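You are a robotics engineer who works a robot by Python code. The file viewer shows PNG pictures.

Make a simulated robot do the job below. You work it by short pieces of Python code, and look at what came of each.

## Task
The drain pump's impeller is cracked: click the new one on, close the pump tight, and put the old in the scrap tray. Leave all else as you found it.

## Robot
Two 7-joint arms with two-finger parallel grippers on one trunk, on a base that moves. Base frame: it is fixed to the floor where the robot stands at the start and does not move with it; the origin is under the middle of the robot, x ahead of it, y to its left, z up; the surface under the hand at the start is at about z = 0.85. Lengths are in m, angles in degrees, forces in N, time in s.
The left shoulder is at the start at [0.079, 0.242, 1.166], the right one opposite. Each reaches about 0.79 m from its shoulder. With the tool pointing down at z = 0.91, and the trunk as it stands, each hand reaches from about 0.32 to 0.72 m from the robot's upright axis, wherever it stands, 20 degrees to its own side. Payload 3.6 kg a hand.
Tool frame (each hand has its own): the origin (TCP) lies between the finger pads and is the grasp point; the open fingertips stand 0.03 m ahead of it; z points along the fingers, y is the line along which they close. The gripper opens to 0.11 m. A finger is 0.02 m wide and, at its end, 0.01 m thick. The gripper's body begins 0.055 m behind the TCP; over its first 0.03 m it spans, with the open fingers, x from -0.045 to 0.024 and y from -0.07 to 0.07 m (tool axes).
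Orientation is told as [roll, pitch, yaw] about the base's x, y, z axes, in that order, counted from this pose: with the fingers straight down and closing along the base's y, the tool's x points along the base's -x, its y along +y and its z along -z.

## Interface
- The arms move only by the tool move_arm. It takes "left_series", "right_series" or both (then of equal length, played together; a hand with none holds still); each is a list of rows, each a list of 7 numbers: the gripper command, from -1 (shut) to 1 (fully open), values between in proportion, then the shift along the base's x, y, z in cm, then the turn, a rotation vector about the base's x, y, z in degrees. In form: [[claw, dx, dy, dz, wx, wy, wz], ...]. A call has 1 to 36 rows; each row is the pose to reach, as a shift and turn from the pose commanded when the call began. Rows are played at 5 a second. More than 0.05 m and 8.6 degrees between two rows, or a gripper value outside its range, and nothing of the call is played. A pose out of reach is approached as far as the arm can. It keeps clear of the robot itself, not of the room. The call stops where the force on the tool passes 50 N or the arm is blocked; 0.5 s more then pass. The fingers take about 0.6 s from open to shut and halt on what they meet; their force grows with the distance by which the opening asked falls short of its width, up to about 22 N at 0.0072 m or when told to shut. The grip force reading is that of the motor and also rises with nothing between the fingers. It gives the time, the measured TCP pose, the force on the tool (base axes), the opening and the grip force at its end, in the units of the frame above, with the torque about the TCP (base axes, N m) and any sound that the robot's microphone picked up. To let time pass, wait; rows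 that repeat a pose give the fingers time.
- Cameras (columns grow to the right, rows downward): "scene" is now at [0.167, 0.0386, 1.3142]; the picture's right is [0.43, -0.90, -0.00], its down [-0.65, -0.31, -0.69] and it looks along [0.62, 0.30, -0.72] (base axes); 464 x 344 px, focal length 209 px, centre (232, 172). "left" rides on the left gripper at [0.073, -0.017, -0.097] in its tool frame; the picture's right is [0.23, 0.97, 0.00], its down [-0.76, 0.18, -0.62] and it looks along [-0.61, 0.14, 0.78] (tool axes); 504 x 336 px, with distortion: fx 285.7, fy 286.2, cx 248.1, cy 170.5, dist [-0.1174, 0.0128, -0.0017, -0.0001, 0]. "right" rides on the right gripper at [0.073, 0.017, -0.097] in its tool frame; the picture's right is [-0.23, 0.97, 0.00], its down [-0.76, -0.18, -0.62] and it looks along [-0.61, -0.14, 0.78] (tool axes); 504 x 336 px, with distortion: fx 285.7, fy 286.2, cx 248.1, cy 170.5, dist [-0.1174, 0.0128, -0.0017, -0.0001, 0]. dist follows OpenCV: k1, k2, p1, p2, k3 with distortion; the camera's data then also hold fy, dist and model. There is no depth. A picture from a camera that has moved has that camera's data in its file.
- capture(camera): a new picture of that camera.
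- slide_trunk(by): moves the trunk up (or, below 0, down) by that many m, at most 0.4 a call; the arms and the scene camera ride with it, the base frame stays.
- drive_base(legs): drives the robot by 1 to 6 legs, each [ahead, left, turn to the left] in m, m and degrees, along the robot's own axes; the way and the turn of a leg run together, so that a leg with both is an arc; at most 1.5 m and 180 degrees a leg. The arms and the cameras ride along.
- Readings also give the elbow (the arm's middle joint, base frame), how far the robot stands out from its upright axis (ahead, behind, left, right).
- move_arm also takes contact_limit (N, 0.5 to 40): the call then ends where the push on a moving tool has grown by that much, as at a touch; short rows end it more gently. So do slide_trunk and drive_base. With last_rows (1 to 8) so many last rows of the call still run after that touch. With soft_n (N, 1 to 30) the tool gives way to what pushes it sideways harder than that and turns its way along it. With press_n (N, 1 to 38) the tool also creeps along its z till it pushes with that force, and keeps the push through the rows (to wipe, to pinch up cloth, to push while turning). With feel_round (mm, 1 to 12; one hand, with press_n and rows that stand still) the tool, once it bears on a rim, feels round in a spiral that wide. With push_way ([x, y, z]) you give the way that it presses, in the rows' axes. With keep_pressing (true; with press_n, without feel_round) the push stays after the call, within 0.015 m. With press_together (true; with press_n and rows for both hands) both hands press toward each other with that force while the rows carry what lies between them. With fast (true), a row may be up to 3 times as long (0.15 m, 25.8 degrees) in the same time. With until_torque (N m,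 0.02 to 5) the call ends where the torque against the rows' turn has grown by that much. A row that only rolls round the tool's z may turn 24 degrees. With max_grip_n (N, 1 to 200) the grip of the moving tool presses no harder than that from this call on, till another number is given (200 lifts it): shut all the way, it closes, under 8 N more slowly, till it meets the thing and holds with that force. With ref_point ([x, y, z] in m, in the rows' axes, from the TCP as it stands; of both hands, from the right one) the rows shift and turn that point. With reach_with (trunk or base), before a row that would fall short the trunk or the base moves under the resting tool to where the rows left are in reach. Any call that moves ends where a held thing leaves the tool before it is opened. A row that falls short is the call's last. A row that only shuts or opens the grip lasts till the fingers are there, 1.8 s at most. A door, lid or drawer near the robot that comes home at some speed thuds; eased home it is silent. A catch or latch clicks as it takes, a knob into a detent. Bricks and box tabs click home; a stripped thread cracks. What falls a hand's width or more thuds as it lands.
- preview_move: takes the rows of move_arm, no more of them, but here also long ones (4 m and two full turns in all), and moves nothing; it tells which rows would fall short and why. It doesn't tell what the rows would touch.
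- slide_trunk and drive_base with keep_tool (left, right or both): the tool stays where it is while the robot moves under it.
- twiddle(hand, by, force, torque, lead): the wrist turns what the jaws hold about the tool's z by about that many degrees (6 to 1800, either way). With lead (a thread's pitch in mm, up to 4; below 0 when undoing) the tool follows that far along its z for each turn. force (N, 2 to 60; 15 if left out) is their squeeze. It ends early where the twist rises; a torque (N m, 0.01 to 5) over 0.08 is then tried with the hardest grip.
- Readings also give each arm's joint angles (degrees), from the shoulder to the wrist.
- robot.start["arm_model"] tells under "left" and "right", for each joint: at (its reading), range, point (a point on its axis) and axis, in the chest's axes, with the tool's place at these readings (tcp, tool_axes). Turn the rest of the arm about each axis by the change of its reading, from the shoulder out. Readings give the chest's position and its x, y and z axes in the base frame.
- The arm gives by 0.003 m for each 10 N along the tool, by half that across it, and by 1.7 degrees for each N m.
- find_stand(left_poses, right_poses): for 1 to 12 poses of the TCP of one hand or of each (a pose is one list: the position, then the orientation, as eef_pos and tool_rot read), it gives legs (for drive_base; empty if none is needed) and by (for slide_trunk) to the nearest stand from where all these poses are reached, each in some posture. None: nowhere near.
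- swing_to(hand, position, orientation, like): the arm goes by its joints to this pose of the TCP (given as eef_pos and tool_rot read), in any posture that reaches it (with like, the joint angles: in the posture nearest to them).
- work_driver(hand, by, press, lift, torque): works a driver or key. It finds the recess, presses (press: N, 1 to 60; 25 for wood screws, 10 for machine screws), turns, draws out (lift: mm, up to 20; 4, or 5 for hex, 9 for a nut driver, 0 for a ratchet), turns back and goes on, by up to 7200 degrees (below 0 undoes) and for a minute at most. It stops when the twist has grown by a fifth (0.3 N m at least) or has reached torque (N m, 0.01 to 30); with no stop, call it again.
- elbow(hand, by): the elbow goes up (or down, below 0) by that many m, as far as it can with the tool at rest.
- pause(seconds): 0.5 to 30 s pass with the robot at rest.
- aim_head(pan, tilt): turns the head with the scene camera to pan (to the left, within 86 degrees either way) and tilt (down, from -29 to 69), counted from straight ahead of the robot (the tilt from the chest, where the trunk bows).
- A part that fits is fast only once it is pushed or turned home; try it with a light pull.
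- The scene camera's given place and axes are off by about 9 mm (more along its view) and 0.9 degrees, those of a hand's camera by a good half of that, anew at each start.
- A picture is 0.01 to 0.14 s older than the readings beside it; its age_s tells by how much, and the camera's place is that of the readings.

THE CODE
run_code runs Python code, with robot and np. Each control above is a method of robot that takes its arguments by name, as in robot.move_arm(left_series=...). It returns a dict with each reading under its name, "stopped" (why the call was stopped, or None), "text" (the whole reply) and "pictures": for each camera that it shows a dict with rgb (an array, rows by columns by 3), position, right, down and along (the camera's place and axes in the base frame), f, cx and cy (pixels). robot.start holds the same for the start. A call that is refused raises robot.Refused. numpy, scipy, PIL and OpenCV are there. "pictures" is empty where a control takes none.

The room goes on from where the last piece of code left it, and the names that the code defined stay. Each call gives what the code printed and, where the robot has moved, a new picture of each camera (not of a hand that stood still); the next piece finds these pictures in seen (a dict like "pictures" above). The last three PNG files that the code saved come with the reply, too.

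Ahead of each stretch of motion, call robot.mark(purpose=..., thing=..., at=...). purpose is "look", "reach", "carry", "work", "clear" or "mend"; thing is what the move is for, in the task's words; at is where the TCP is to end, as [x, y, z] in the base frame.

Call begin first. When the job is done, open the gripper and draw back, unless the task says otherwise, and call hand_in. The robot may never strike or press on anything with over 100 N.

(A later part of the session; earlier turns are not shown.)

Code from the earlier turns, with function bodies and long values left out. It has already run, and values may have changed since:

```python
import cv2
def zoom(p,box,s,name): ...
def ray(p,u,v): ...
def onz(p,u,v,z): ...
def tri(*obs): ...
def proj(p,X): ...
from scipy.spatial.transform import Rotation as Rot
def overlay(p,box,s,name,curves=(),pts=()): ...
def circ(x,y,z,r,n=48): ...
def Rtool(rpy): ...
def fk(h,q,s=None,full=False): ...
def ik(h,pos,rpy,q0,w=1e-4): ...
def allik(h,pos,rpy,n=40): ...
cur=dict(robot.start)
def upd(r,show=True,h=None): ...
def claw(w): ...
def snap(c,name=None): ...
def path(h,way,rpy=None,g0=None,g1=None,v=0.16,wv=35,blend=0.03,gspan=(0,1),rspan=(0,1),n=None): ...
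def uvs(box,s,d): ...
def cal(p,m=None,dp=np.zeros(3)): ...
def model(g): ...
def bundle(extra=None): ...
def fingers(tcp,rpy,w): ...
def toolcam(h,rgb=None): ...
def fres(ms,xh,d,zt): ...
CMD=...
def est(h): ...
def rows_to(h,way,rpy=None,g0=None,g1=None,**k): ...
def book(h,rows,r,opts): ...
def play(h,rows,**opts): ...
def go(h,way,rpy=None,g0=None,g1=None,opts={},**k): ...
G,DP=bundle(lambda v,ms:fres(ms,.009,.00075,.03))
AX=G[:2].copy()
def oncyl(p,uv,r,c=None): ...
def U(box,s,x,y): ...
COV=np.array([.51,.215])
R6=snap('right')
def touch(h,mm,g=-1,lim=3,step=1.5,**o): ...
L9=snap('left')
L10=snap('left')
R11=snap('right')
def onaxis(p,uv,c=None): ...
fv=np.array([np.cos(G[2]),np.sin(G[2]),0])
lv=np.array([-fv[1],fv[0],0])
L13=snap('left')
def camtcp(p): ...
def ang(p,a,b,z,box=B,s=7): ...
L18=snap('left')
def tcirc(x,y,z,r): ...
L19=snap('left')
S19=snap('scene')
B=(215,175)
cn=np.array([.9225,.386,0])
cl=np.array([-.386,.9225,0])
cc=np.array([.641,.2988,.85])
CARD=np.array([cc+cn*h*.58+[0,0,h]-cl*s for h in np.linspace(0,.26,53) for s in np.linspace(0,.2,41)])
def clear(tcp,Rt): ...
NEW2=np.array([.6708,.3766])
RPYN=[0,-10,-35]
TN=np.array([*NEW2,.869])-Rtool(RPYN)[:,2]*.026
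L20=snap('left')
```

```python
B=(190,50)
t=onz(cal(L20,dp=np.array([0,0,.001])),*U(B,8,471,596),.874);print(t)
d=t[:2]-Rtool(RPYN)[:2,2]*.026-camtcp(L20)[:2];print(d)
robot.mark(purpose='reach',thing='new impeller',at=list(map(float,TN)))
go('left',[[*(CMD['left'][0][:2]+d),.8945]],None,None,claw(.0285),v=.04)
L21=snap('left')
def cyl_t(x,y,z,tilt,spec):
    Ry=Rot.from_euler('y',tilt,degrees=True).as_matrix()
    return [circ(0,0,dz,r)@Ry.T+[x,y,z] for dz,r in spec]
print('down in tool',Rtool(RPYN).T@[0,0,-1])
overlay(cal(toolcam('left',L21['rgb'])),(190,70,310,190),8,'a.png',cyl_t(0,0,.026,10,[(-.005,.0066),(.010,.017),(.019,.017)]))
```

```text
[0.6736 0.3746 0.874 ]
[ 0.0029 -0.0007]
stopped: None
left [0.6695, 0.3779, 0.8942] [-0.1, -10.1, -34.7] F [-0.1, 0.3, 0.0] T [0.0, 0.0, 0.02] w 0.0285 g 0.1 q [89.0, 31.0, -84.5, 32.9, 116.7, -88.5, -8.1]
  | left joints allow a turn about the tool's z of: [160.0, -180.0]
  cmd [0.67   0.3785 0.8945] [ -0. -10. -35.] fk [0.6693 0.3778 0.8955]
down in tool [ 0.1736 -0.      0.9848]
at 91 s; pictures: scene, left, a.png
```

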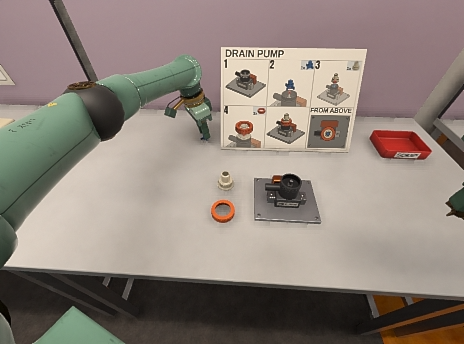

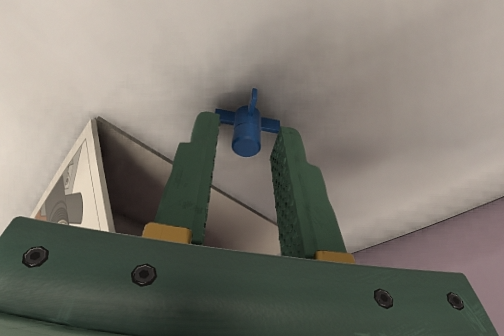

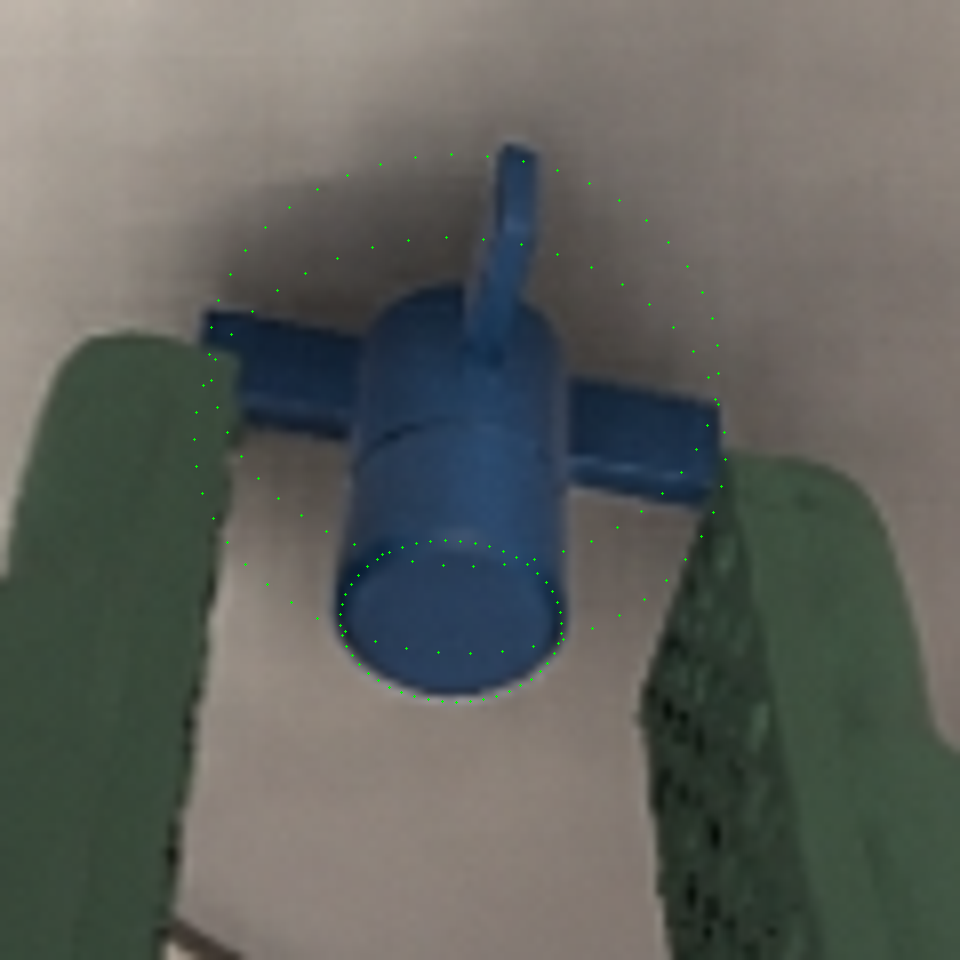

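```python
RPYI=[0,-10,-69];zI=Rtool(RPYI)[:,2]
def tcpI(xy,zb): return np.array([*xy,zb+.019])-zI*.026
robot.mark(purpose='carry',thing='new impeller',at=list(map(float,tcpI(AX,.9235))))
play('left',[[claw(.018),0,0,0,0,0,0],[-1,0,0,0,0,0,0]])
L22=snap('left')
assert .011<cur['left_gripper_width']<.015
H=tcpI(AX,.944)
rows=rows_to('left',[[.662,.382,.93],[.58,.33,1.0],[H[0],H[1],1.03],H],RPYI,None,-1,v=.12,blend=.025,rspan=(.1,.85))
print('clear',min(clear(CMD['left'][0]+np.array(r[1:4])/100,Rot.from_rotvec(r[4:],degrees=True).as_matrix()@Rtool(RPYN)) for r in rows))
play('left',rows)
L23=snap('left');R23=snap('right')
overlay(cal(toolcam('left',L22['rgb'])),(190,70,310,190),6,'a.png',cyl_t(0,0,.026,10,[(-.005,.0066),(.010,.017),(.019,.017)]))
overlay(cal(L23),(180,40,320,180),8,'b.png',[circ(*AX,.9365,.024),circ(*AX,.9365,.020)])
zoom(R23,(400,100,480,190),10,'c.png')
```

```text
stopped: None
left [0.6694, 0.3784, 0.8939] [-0.1, -10.0, -34.7] F [-0.3, -0.3, 0.0] T [0.03, -0.03, -0.02] w 0.013 g 22.2 q [89.0, 31.0, -84.4, 32.8, 116.7, -88.6, -8.2]
  | left_mean force: [0.12, 0.14, 0.19]
  | right_mean force: [-0.04, -0.01, -0.29]
  | left joints allow a turn about the tool's z of: [160.0, -180.0]
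  cmd [0.67   0.3785 0.8945] [ -0. -10. -35.] fk [0.6692 0.3783 0.8957]
clear 0.025133469573128724
stopped: None
left [0.5206, 0.0517, 0.9891] [0.0, -10.2, -68.7] F [-0.2, -0.4, 0.5] T [-0.01, 0.01, 0.0] w 0.013 g 21.6 q [101.6, 23.8, -91.6, 92.4, 120.5, -94.6, 28.3]
  | left joints allow a turn about the tool's z of: [230.0, -180.0]
  cmd [0.5209 0.0528 0.9886] [  0. -10. -69.] fk [0.5196 0.0512 0.9905]
at 97 s; pictures: scene, left, a.png, b.png, c.png
```

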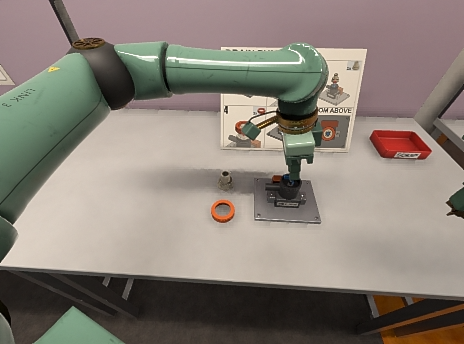

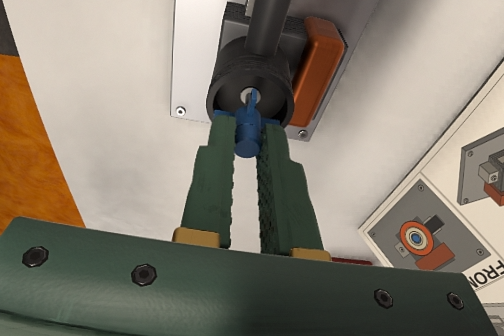

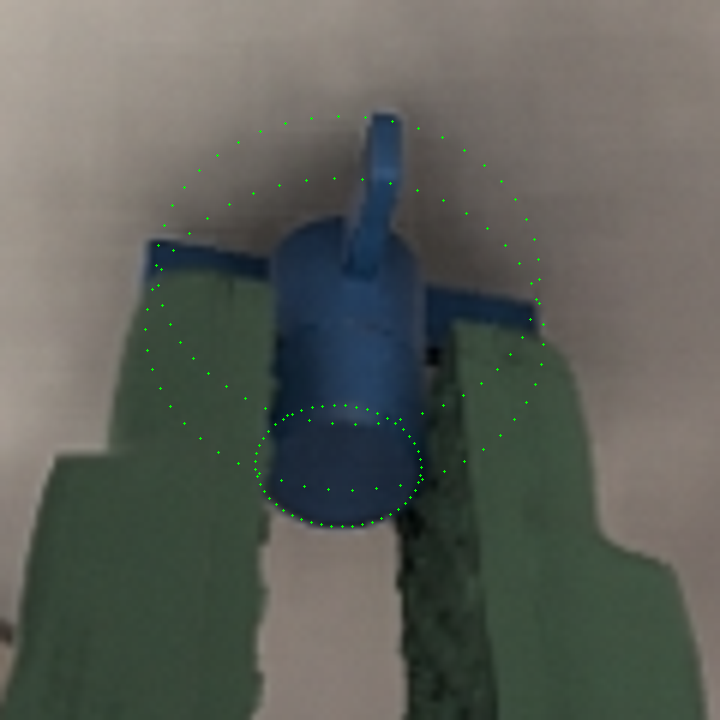

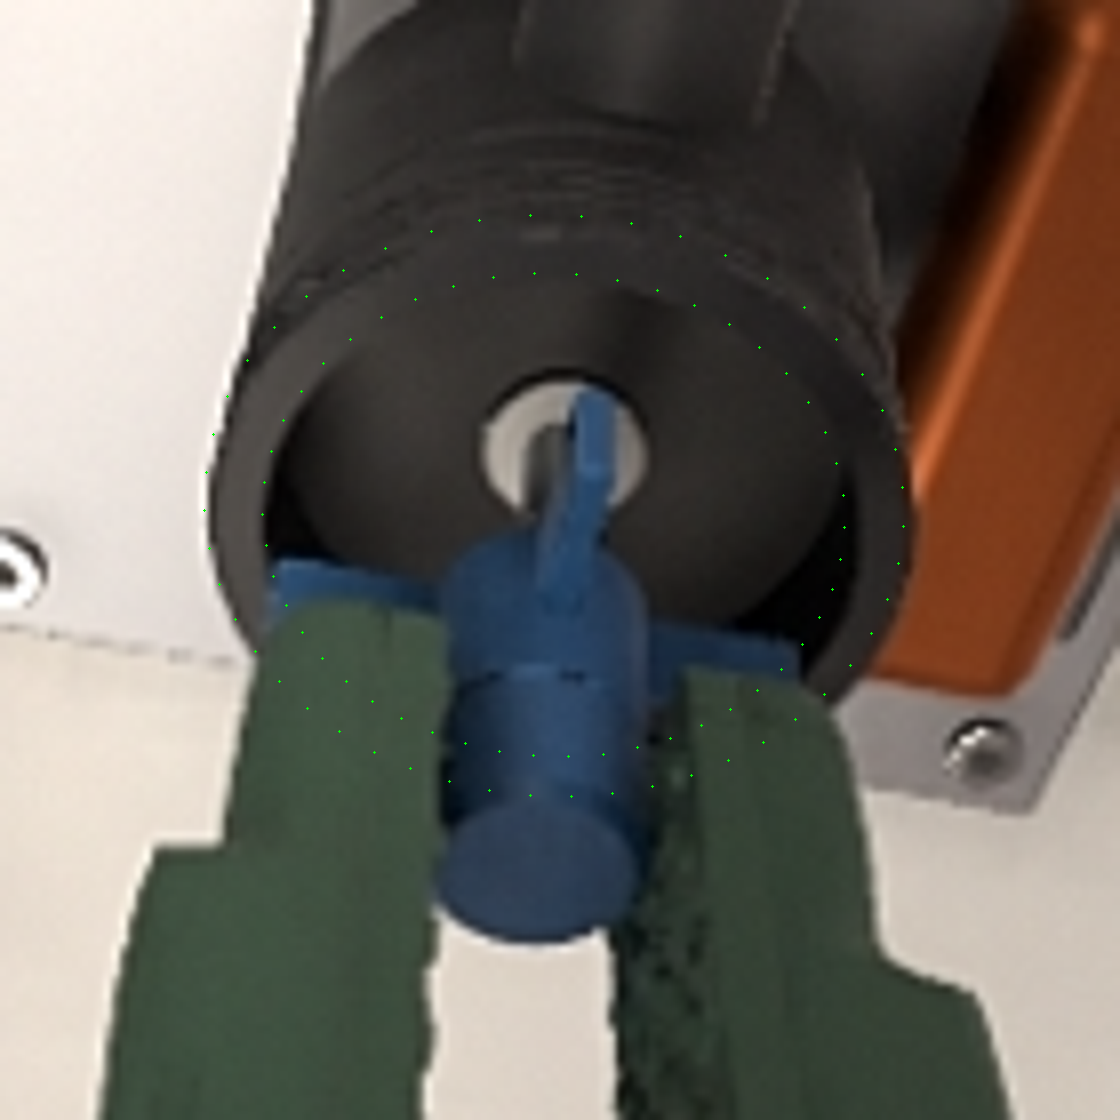

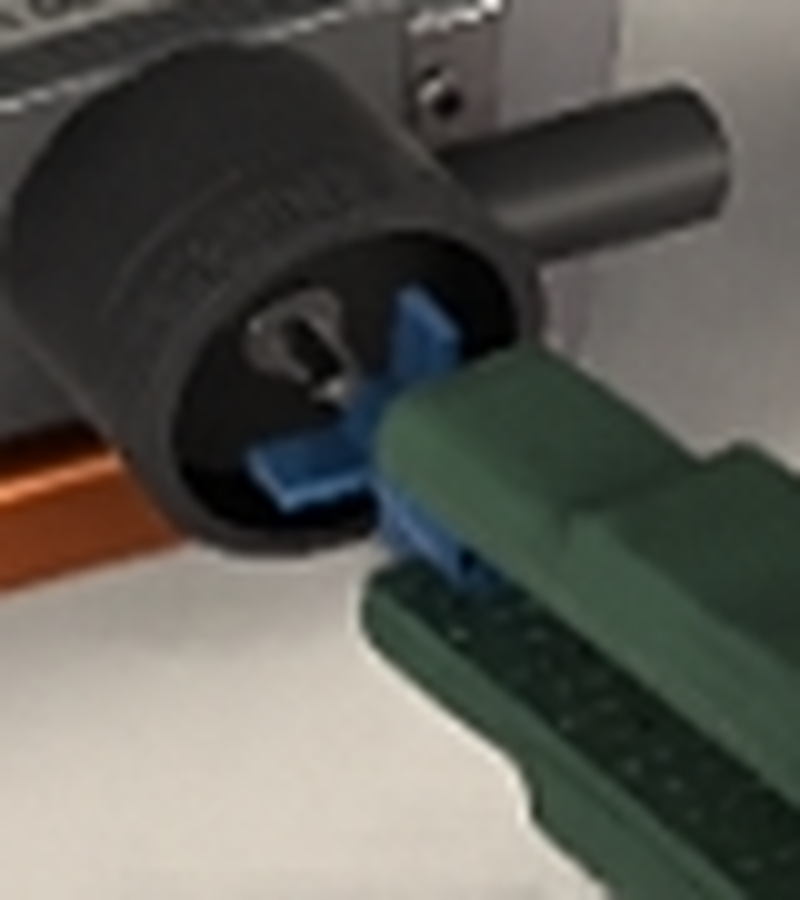

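```python
B=(180,40);M=model(G)
pl=cal(L23)
print('seat',onz(pl,*U(B,8,565,452),.9232),'FR',onz(pl,*U(B,8,985,757),G[4])-M['FR'],'NR',onz(pl,*U(B,8,5,577),G[4])-M['NR'])
print('rim', (onz(pl,*U(B,8,208,500),.9365)+onz(pl,*U(B,8,915,520),.9365))/2,onz(pl,*U(B,8,560,232),.9365),onz(pl,*U(B,8,560,284),.9365))
ct=camtcp(L23);print('camtcp',ct,'model bottom',ct+Rtool(L23['rpy'])[:,2]*.026-[0,0,.019])
for z in (.944,.945,.946): print('bottom',(onz(pl,*U(B,8,280,567),z)+onz(pl,*U(B,8,797,650),z))/2,'top',onz(pl,*U(B,8,533,868),z+.0243))
pr=cal(R23);B2=(400,100)
print('R seat',onz(pr,*U(B2,10,296,328),.9232))
for z in (.944,.945,.946):
    a=onz(pr,*U(B2,10,412,286),z);b=onz(pr,*U(B2,10,246,462),z);print('R',a+fv*.017,b+lv*.017)
```

```text
seat [0.524  0.0472 0.9232] FR [ 0.0016 -0.0001  0.    ] NR [ 0.0015 -0.0015  0.    ]
rim [0.5217 0.0507 0.9365] [0.51   0.0677 0.9365] [0.512  0.0647 0.9365]
camtcp [0.5208 0.0515 0.989 ] model bottom [0.5224 0.0472 0.9444]
bottom [0.5223 0.0478 0.944 ] top [0.5229 0.0474 0.9683]
bottom [0.5219 0.0485 0.945 ] top [0.5224 0.0482 0.9693]
bottom [0.5215 0.0491 0.946 ] top [0.5219 0.049  0.9703]
R seat [0.5222 0.0478 0.9232]
R [0.5204 0.0496 0.944 ] [0.5222 0.0488 0.944 ]
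R [0.5199 0.0488 0.945 ] [0.5216 0.0481 0.945 ]
R [0.5194 0.0479 0.946 ] [0.521  0.0473 0.946 ]
at 97 s; pictures: none, as the robot has not moved
```

```python
robot.mark(purpose='work',thing='new impeller',at=list(map(float,tcpI(AX,.9235))))
IXY=CMD['left'][0][:2]+[.0012,-.0005]
rows=[[-1,.12*min(1,z/.4),-.05*min(1,z/.4),-z,0,0,0] for z in np.arange(.2,2.45,.2)]
play('left',rows,contact_limit=4)
L24=snap('left');R24=snap('right')
zoom(L24,(180,40,320,180),7,'a.png');zoom(R24,(400,100,480,190),10,'b.png')
print('bottom z',CMD['left'][0][2]-.0446)
```

```text
stopped: stopped in row 12 (left hand): the force on the tool changed by as much as was asked; the commanded pose now lies on the row's line, as far along as the tool got
left [0.5234, 0.0513, 0.9672] [0.1, -10.2, -68.8] F [0.4, -2.1, -0.3] T [-0.04, -0.03, 0.02] w 0.013 g 21.7 q [99.1, 23.6, -92.0, 91.9, 117.4, -92.8, 27.3]
  | left joints allow a turn about the tool's z of: [210.0, -180.0]
  | heard: snap
  | stopped in row 12 (left hand): the force on the tool changed by as much as was asked; the commanded pose now lies on the row's line, as far along as the tool got
  cmd [0.5224 0.0509 0.9684] [  0.1 -10.2 -68.8] fk [0.5214 0.0505 0.9696]
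bottom z 0.9238051882670211
at 100 s; pictures: scene, left, a.png, b.png
```

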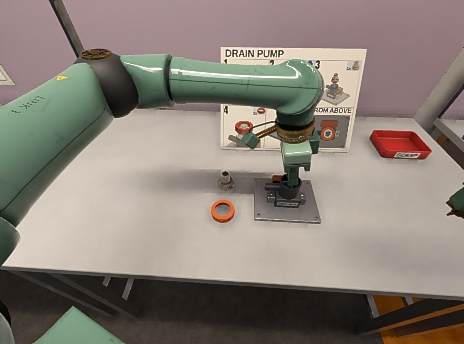

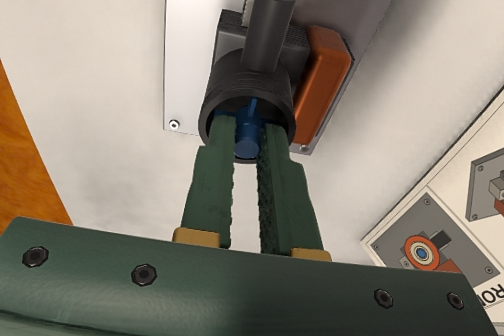

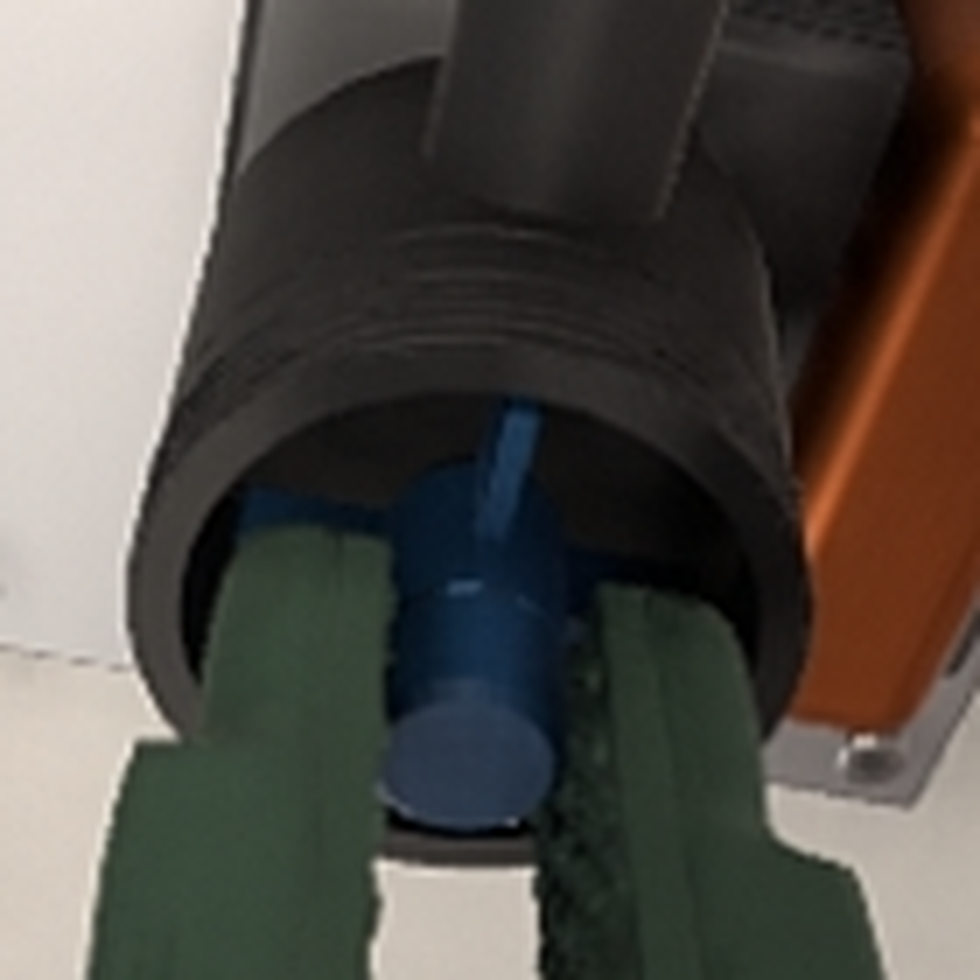

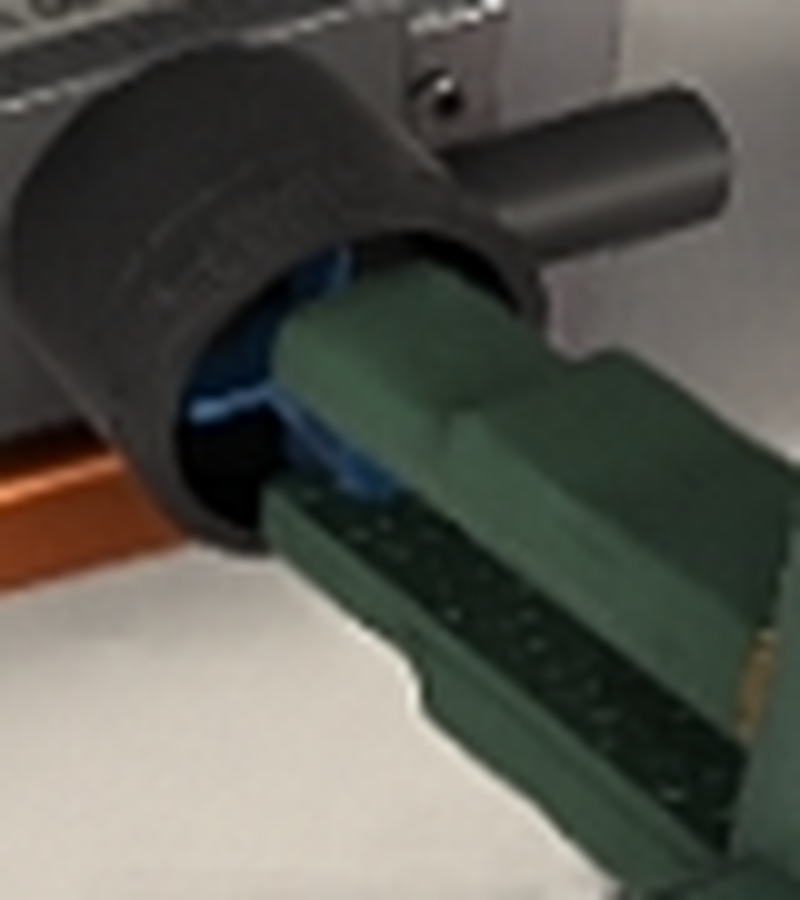

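```python
play('left',[[-1,0,0,z,0,0,0] for z in (-.12,-.25,-.25)])
f=cur['left_mean force'][2];print(f)
up=min(.37,(f+2.5)*.03)
play('left',[[-1,0,0,z,0,0,0] for z in (up*.5,up,up,up)])
```

```text
stopped: None
left [0.5233, 0.0513, 0.9672] [0.1, -10.4, -68.8] F [-1.1, -2.4, 4.4] T [-0.01, -0.07, -0.01] w 0.013 g 22.4 q [99.0, 23.6, -92.0, 91.9, 117.3, -92.7, 27.2]
  | left joints allow a turn about the tool's z of: [210.0, -180.0]
  cmd [0.5224 0.0509 0.9659] [  0.1 -10.2 -68.8] fk [0.5211 0.0504 0.9692]
0.19
stopped: None
left [0.5233, 0.0513, 0.9672] [0.1, -10.4, -68.8] F [-0.9, -3.2, 3.0] T [-0.01, -0.08, 0.01] w 0.013 g 21.8 q [99.0, 23.6, -92.0, 91.9, 117.3, -92.7, 27.3]
  | left_mean force: [-0.61, -2.49, 3.63]
  | right_mean force: [0.03, 0.09, -0.06]
  | left joints allow a turn about the tool's z of: [210.0, -180.0]
  cmd [0.5224 0.0509 0.9667] [  0.1 -10.2 -68.8] fk [0.5211 0.0504 0.969 ]
at 101 s; pictures: scene
```

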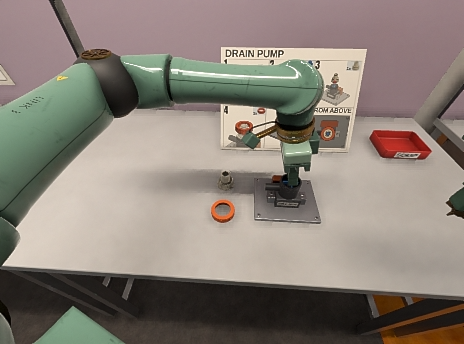

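```python
play('left',[[-1,0,0,z,0,0,0] for z in (.15,.3,.3,.3)])
```

```text
stopped: None
left [0.5234, 0.0513, 0.9672] [0.1, -10.2, -68.6] F [-1.2, -3.0, -3.4] T [-0.05, -0.1, 0.01] w 0.013 g 22.2 q [99.1, 23.6, -92.0, 91.9, 117.4, -92.8, 27.3]
  | left_mean force: [-0.59, -2.7, -2.95]
  | right_mean force: [0.32, 0.07, 0.26]
  | left joints allow a turn about the tool's z of: [210.0, -180.0]
  cmd [0.5224 0.0509 0.9697] [  0.1 -10.2 -68.8] fk [0.5216 0.0505 0.9694]
at 102 s; pictures: scene
```

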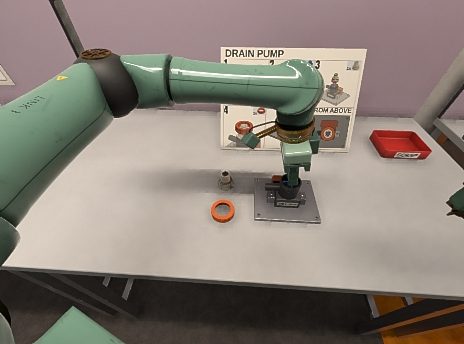

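```python
CMD['left']=(np.array([*IXY,.9688]),np.array(RPYI,float))
robot.mark(purpose='clear',thing='new impeller',at=[*map(float,IXY),.968])
play('left',[[claw(.02),0,0,-.08,0,0,0]])
robot.mark(purpose='reach',thing="pump's cover",at=[.51,.215,.903])
go('left',[[*IXY,1.01],[*COV,1.0],[*COV,.94]],[0,0,0],claw(.02),claw(.04),gspan=(.15,.6),rspan=(.1,.85),blend=.025,v=.12)
L25=snap('left');R25=snap('right')
overlay(cal(L25),(170,40,330,200),6,'a.png',[circ(*COV,.8952,.0115)])
im=np.hstack([p['rgb'][100:170,400:470] for p in (R11,R25)]);zoom(im,(0,0,140,70),10,'b.png')
```

```text
stopped: None
left [0.5224, 0.0521, 0.9683] [0.0, -10.2, -68.6] F [0.1, -0.9, 0.3] T [-0.01, 0.02, -0.02] w 0.02 g 0.0 q [99.2, 23.7, -92.0, 91.9, 117.5, -92.9, 27.3]
  | left joints allow a turn about the tool's z of: [210.0, -180.0]
  cmd [0.5221 0.0523 0.968 ] [  0. -10. -69.] fk [0.5219 0.0519 0.9703]
stopped: None
left [0.5101, 0.2156, 0.9408] [0.1, -0.1, 0.2] F [-0.4, 0.3, 0.4] T [0.01, 0.0, 0.0] w 0.0403 g 0.1 q [108.0, 41.9, -108.8, 99.1, 121.3, -90.9, 82.6]
  | left joints allow a turn about the tool's z of: [270.0, -110.0]
  cmd [0.51  0.215 0.94 ] [-0.  0.  0.] fk [0.5096 0.214  0.9414]
at 107 s; pictures: scene, left, a.png, b.png
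```

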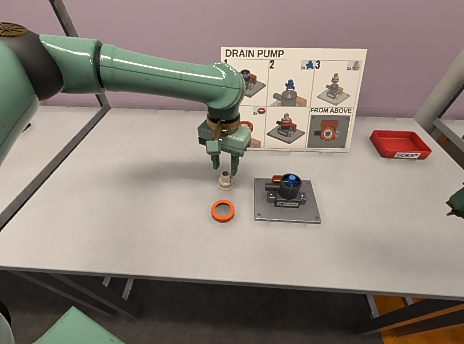

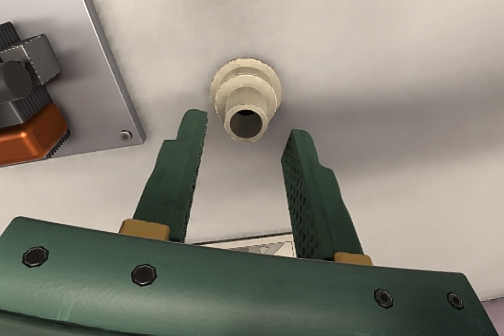

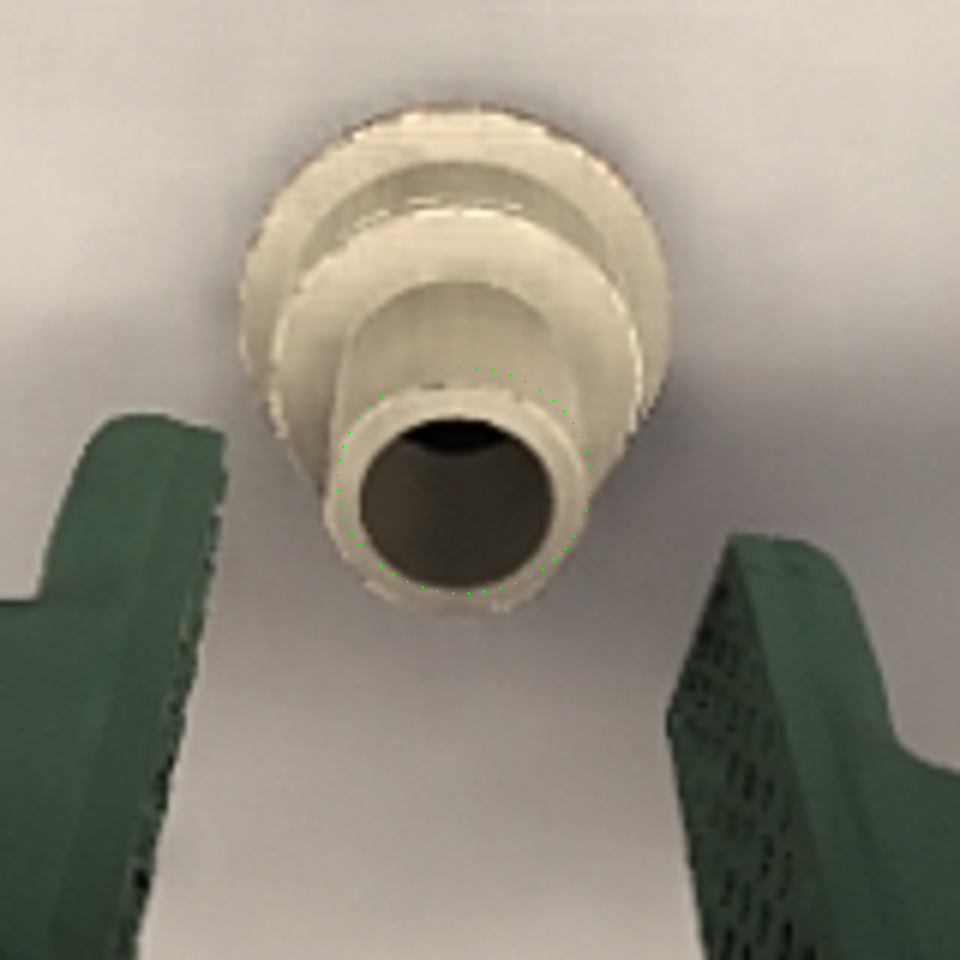

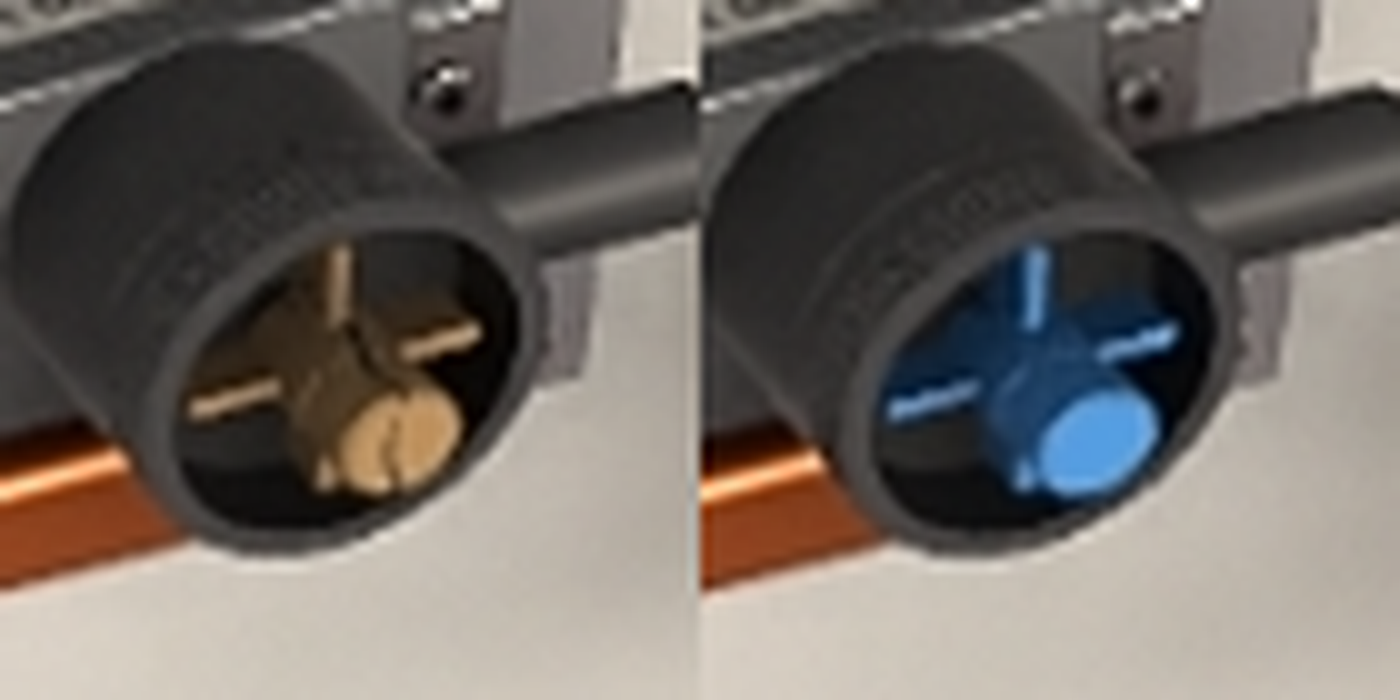

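```python
go('left',[[COV[0]+.0006,COV[1],.903]],None,claw(.04),claw(.035),v=.06)
L26=snap('left')
def pair(ps,box,s,name):
    im=np.hstack([p['rgb'][box[1]:box[3],box[0]:box[2]] for p in ps]);zoom(im,(0,0,im.shape[1],im.shape[0]),s,name)
pair((L9,L26),(180,60,320,200),5,'a.png')
```

```text
stopped: None
left [0.5107, 0.2149, 0.9028] [0.1, 0.0, 0.2] F [-0.3, -0.1, 1.1] T [-0.01, 0.01, 0.01] w 0.0341 g 0.0 q [103.3, 41.1, -109.1, 97.5, 116.3, -87.2, 81.3]
  | left joints allow a turn about the tool's z of: [260.0, -110.0]
  cmd [0.5106 0.215  0.903 ] [-0.  0.  0.] fk [0.5105 0.2136 0.9049]
at 109 s; pictures: scene, left, a.png
```

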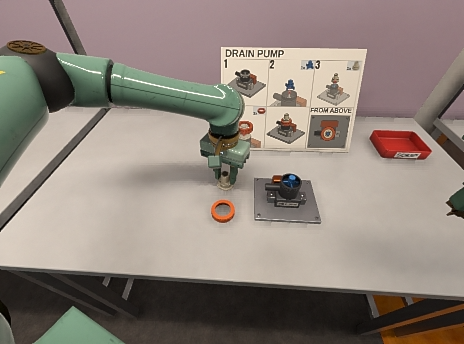

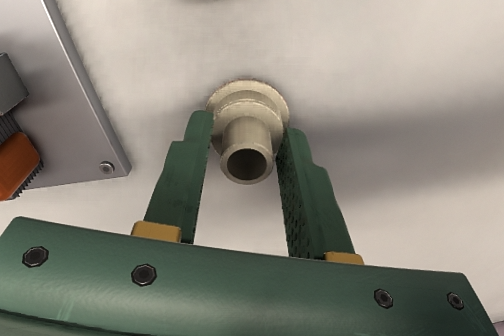

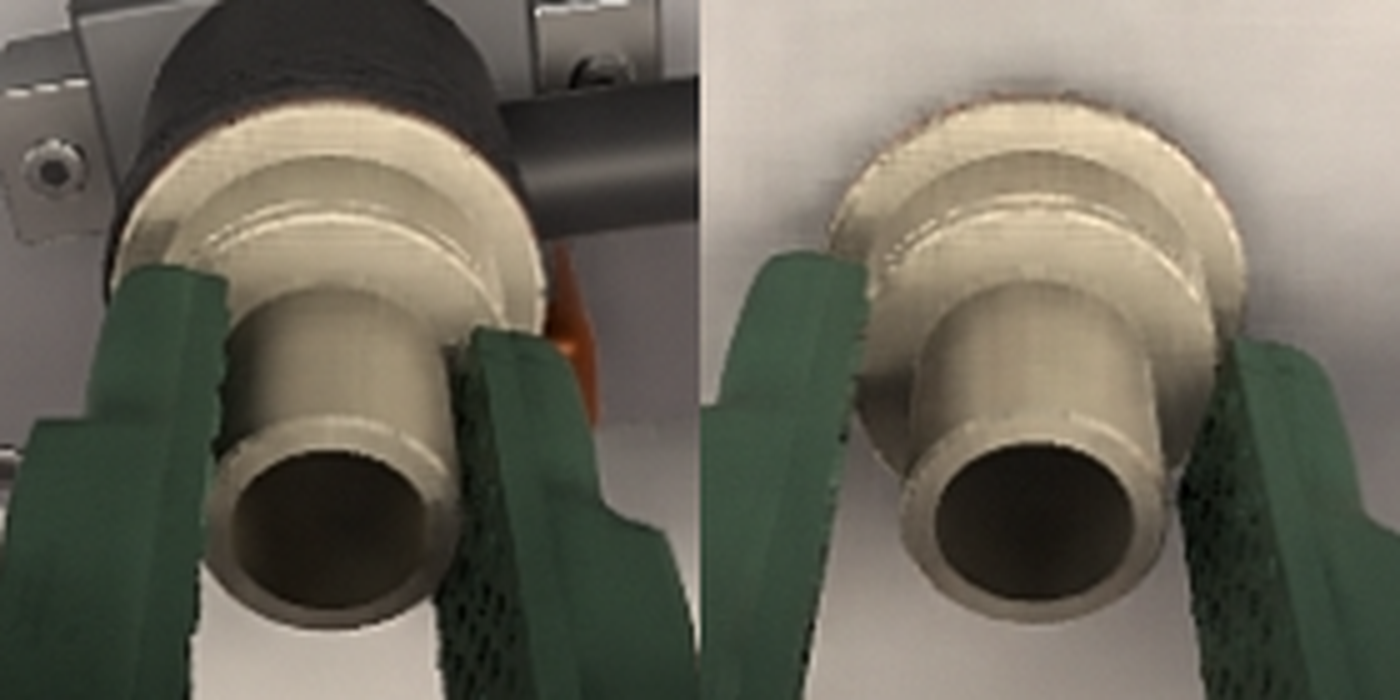

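```python
robot.mark(purpose='carry',thing="pump's cover",at=[*map(float,AX),.985])
play('left',[[claw(.027),0,0,0,0,0,0],[-1,0,0,0,0,0,0]])
assert .02<cur['left_gripper_width']<.025
A2=AX+[.0005,0]
go('left',[[*CMD['left'][0][:2],1.01],[*A2,1.035],[*A2,1.003]],None,None,-1,blend=.03,v=.12)
L27=snap('left');R27=snap('right')
def screws(p,names=('NR','FL','CR')):
    out={}
    for k in names:
        u,v=proj(cal(p),M[k])[0];x0,y0=int(round(u))-6,int(round(v))-6
        g=cv2.resize(p['rgb'][y0:y0+13,x0:x0+13].mean(2),None,fx=10,fy=10,interpolation=cv2.INTER_CUBIC)
        s=cv2.GaussianBlur(g,(0,0),13)-cv2.GaussianBlur(g,(0,0),25);s=s[30:100,30:100];j,i=np.unravel_index(s.argmin(),s.shape)
        uv=np.array([x0+(i+30.5)/10-.5,y0+(j+30.5)/10-.5])
        out[k]=(onz(cal(p),*uv,M[k][2])-M[k])[:2]+AX-camtcp(p)[:2]
    return out
for p in (L9,L10,L27): print(screws(p),camtcp(p))
pair((L9,L27),(180,40,320,200),5,'a.png');zoom(R27,(390,90,504,200),8,'b.png')
```

```text
stopped: None
left [0.5104, 0.2154, 0.9032] [0.0, 0.2, 0.1] F [-0.1, 0.1, 2.5] T [0.02, -0.02, 0.0] w 0.0226 g 22.3 q [103.4, 41.2, -109.1, 97.6, 116.4, -87.2, 81.3]
  | left_mean force: [-0.4, 0.27, 0.73]
  | right_mean force: [-0.18, -0.25, -0.03]
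  | left joints allow a turn about the tool's z of: [260.0, -110.0]
  cmd [0.5106 0.215  0.903 ] [-0.  0.  0.] fk [0.5101 0.2138 0.9057]
stopped: None
left [0.5233, 0.0478, 1.0041] [0.1, 0.2, 0.1] F [-0.1, 0.6, -0.3] T [0.02, -0.01, 0.0] w 0.0226 g 21.9 q [113.8, 15.0, -106.0, 83.9, 134.4, -95.6, 94.5]
  | left joints allow a turn about the tool's z of: [300.0, -110.0]
  cmd [0.523  0.0485 1.003 ] [-0.  0.  0.] fk [0.5218 0.0467 1.0051]
{'NR': array([ 0.0006, -0.0009]), 'FL': array([ 0.0011, -0.0001]), 'CR': array([ 0.0012, -0.0006])} [0.5222 0.0489 0.9849]
{'NR': array([0.0006, 0.0008]), 'FL': array([0.0003, 0.0006]), 'CR': array([0.0007, 0.0008])} [0.5227 0.0463 1.033 ]
{'NR': array([ 0.0009, -0.0001]), 'FL': array([0.0014, 0.0015]), 'CR': array([0.0015, 0.0002])} [0.5227 0.0472 1.0042]
at 113 s; pictures: scene, left, a.png, b.png
```

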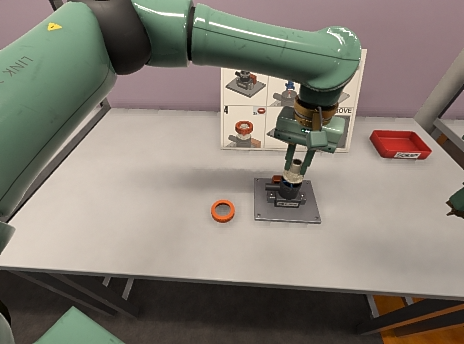

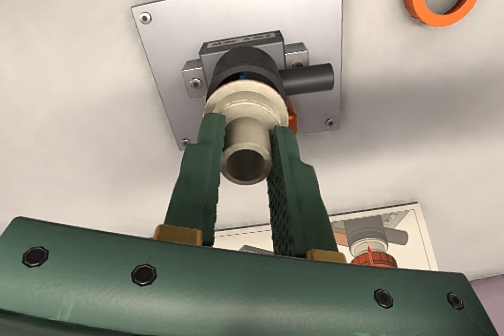

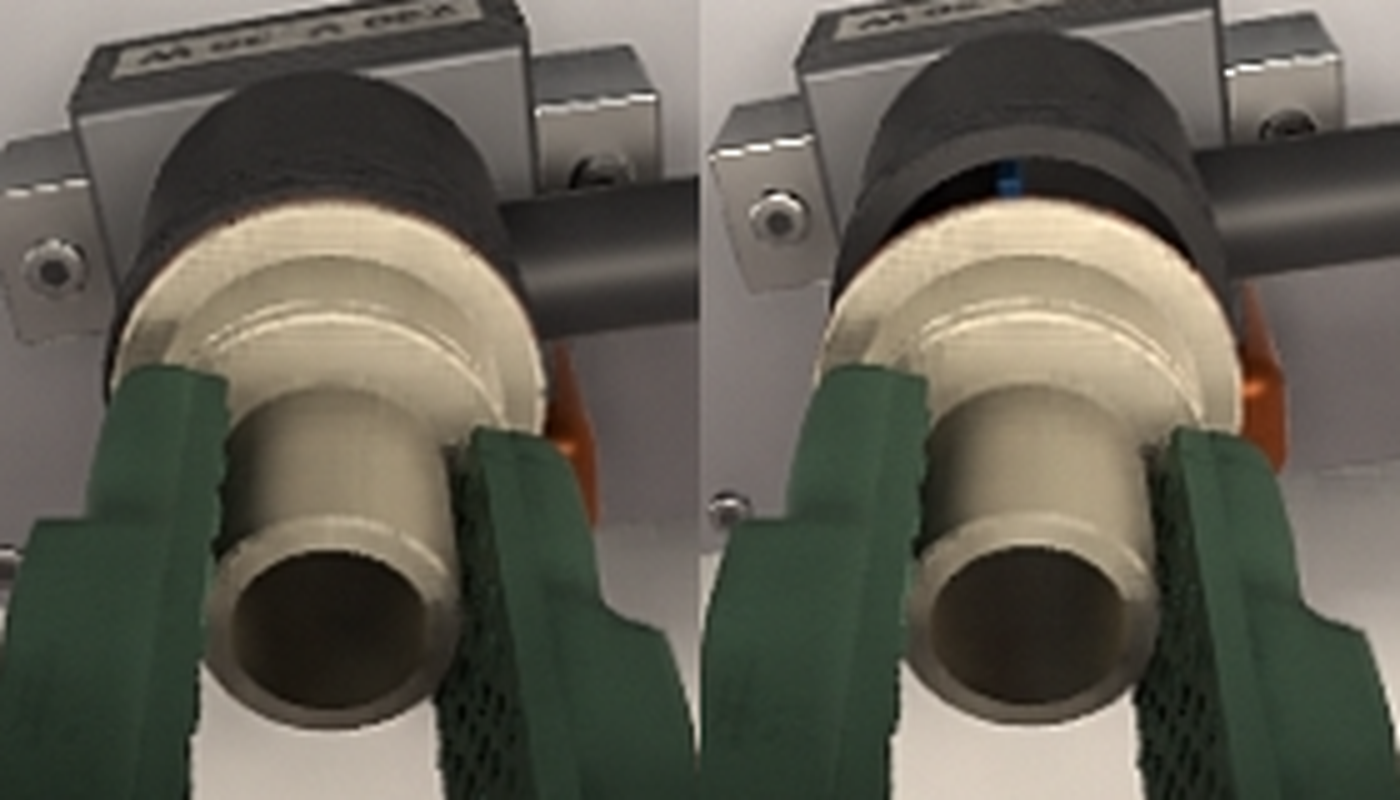

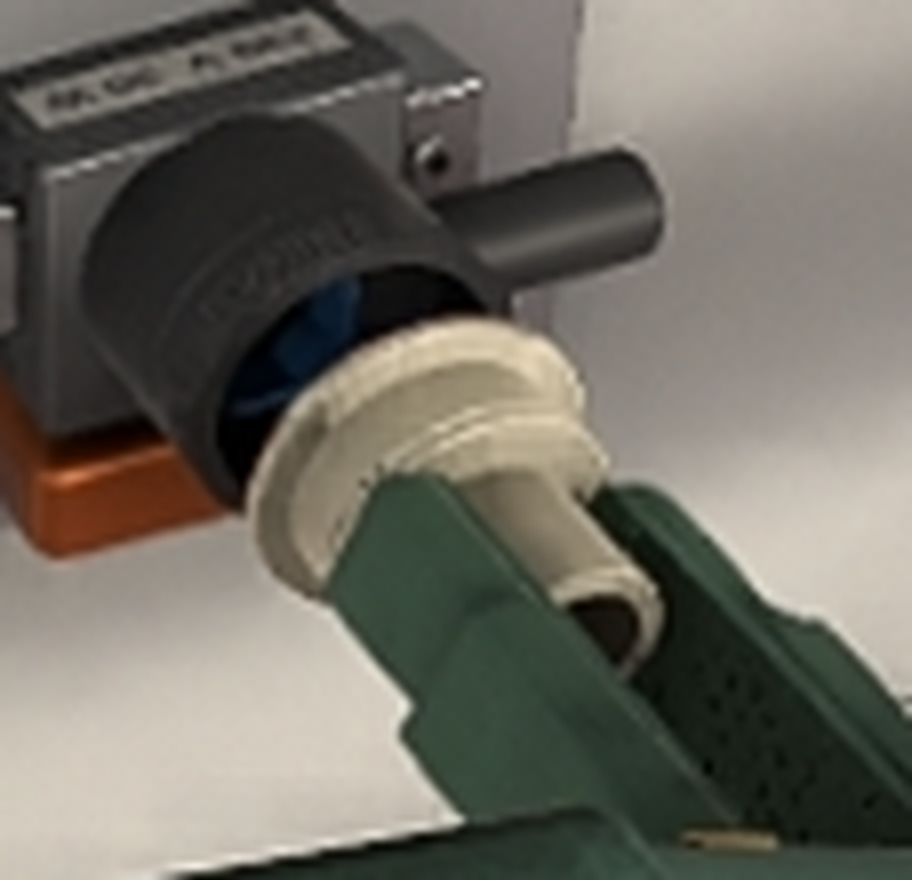

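```python
CXY=CMD['left'][0][:2]+[.0003,.0006]
play('left',[[-1,.03*min(1,z/.4),.06*min(1,z/.4),-z,0,0,0] for z in np.arange(.2,2.25,.2)],contact_limit=4)
L28=snap('left');R28=snap('right');print(screws(L28),camtcp(L28))
pair((L9,L28),(180,40,320,200),5,'a.png');pair((R6,R28),(400,100,480,190),8,'b.png')
```

```text
stopped: stopped in row 10 (left hand): the force on the tool changed by as much as was asked; the commanded pose now lies on the row's line, as far along as the tool got
left [0.5248, 0.0482, 0.9906] [0.0, 0.2, 0.1] F [-0.2, -0.5, 1.0] T [0.0, -0.03, 0.02] w 0.0226 g 22.2 q [112.2, 15.1, -106.3, 83.9, 132.4, -94.3, 94.1]
  | left joints allow a turn about the tool's z of: [300.0, -110.0]
  | stopped in row 10 (left hand): the force on the tool changed by as much as was asked; the commanded pose now lies on the row's line, as far along as the tool got
  cmd [0.5238 0.048  0.9909] [0.  0.2 0.1] fk [0.5228 0.0478 0.9913]
{'NR': array([-0.0011, -0.0009]), 'FL': array([-0.0008, -0.0005]), 'CR': array([-0.0006, -0.0007])} [0.5234 0.0487 0.9894]
at 115 s; pictures: scene, left, a.png, b.png
```

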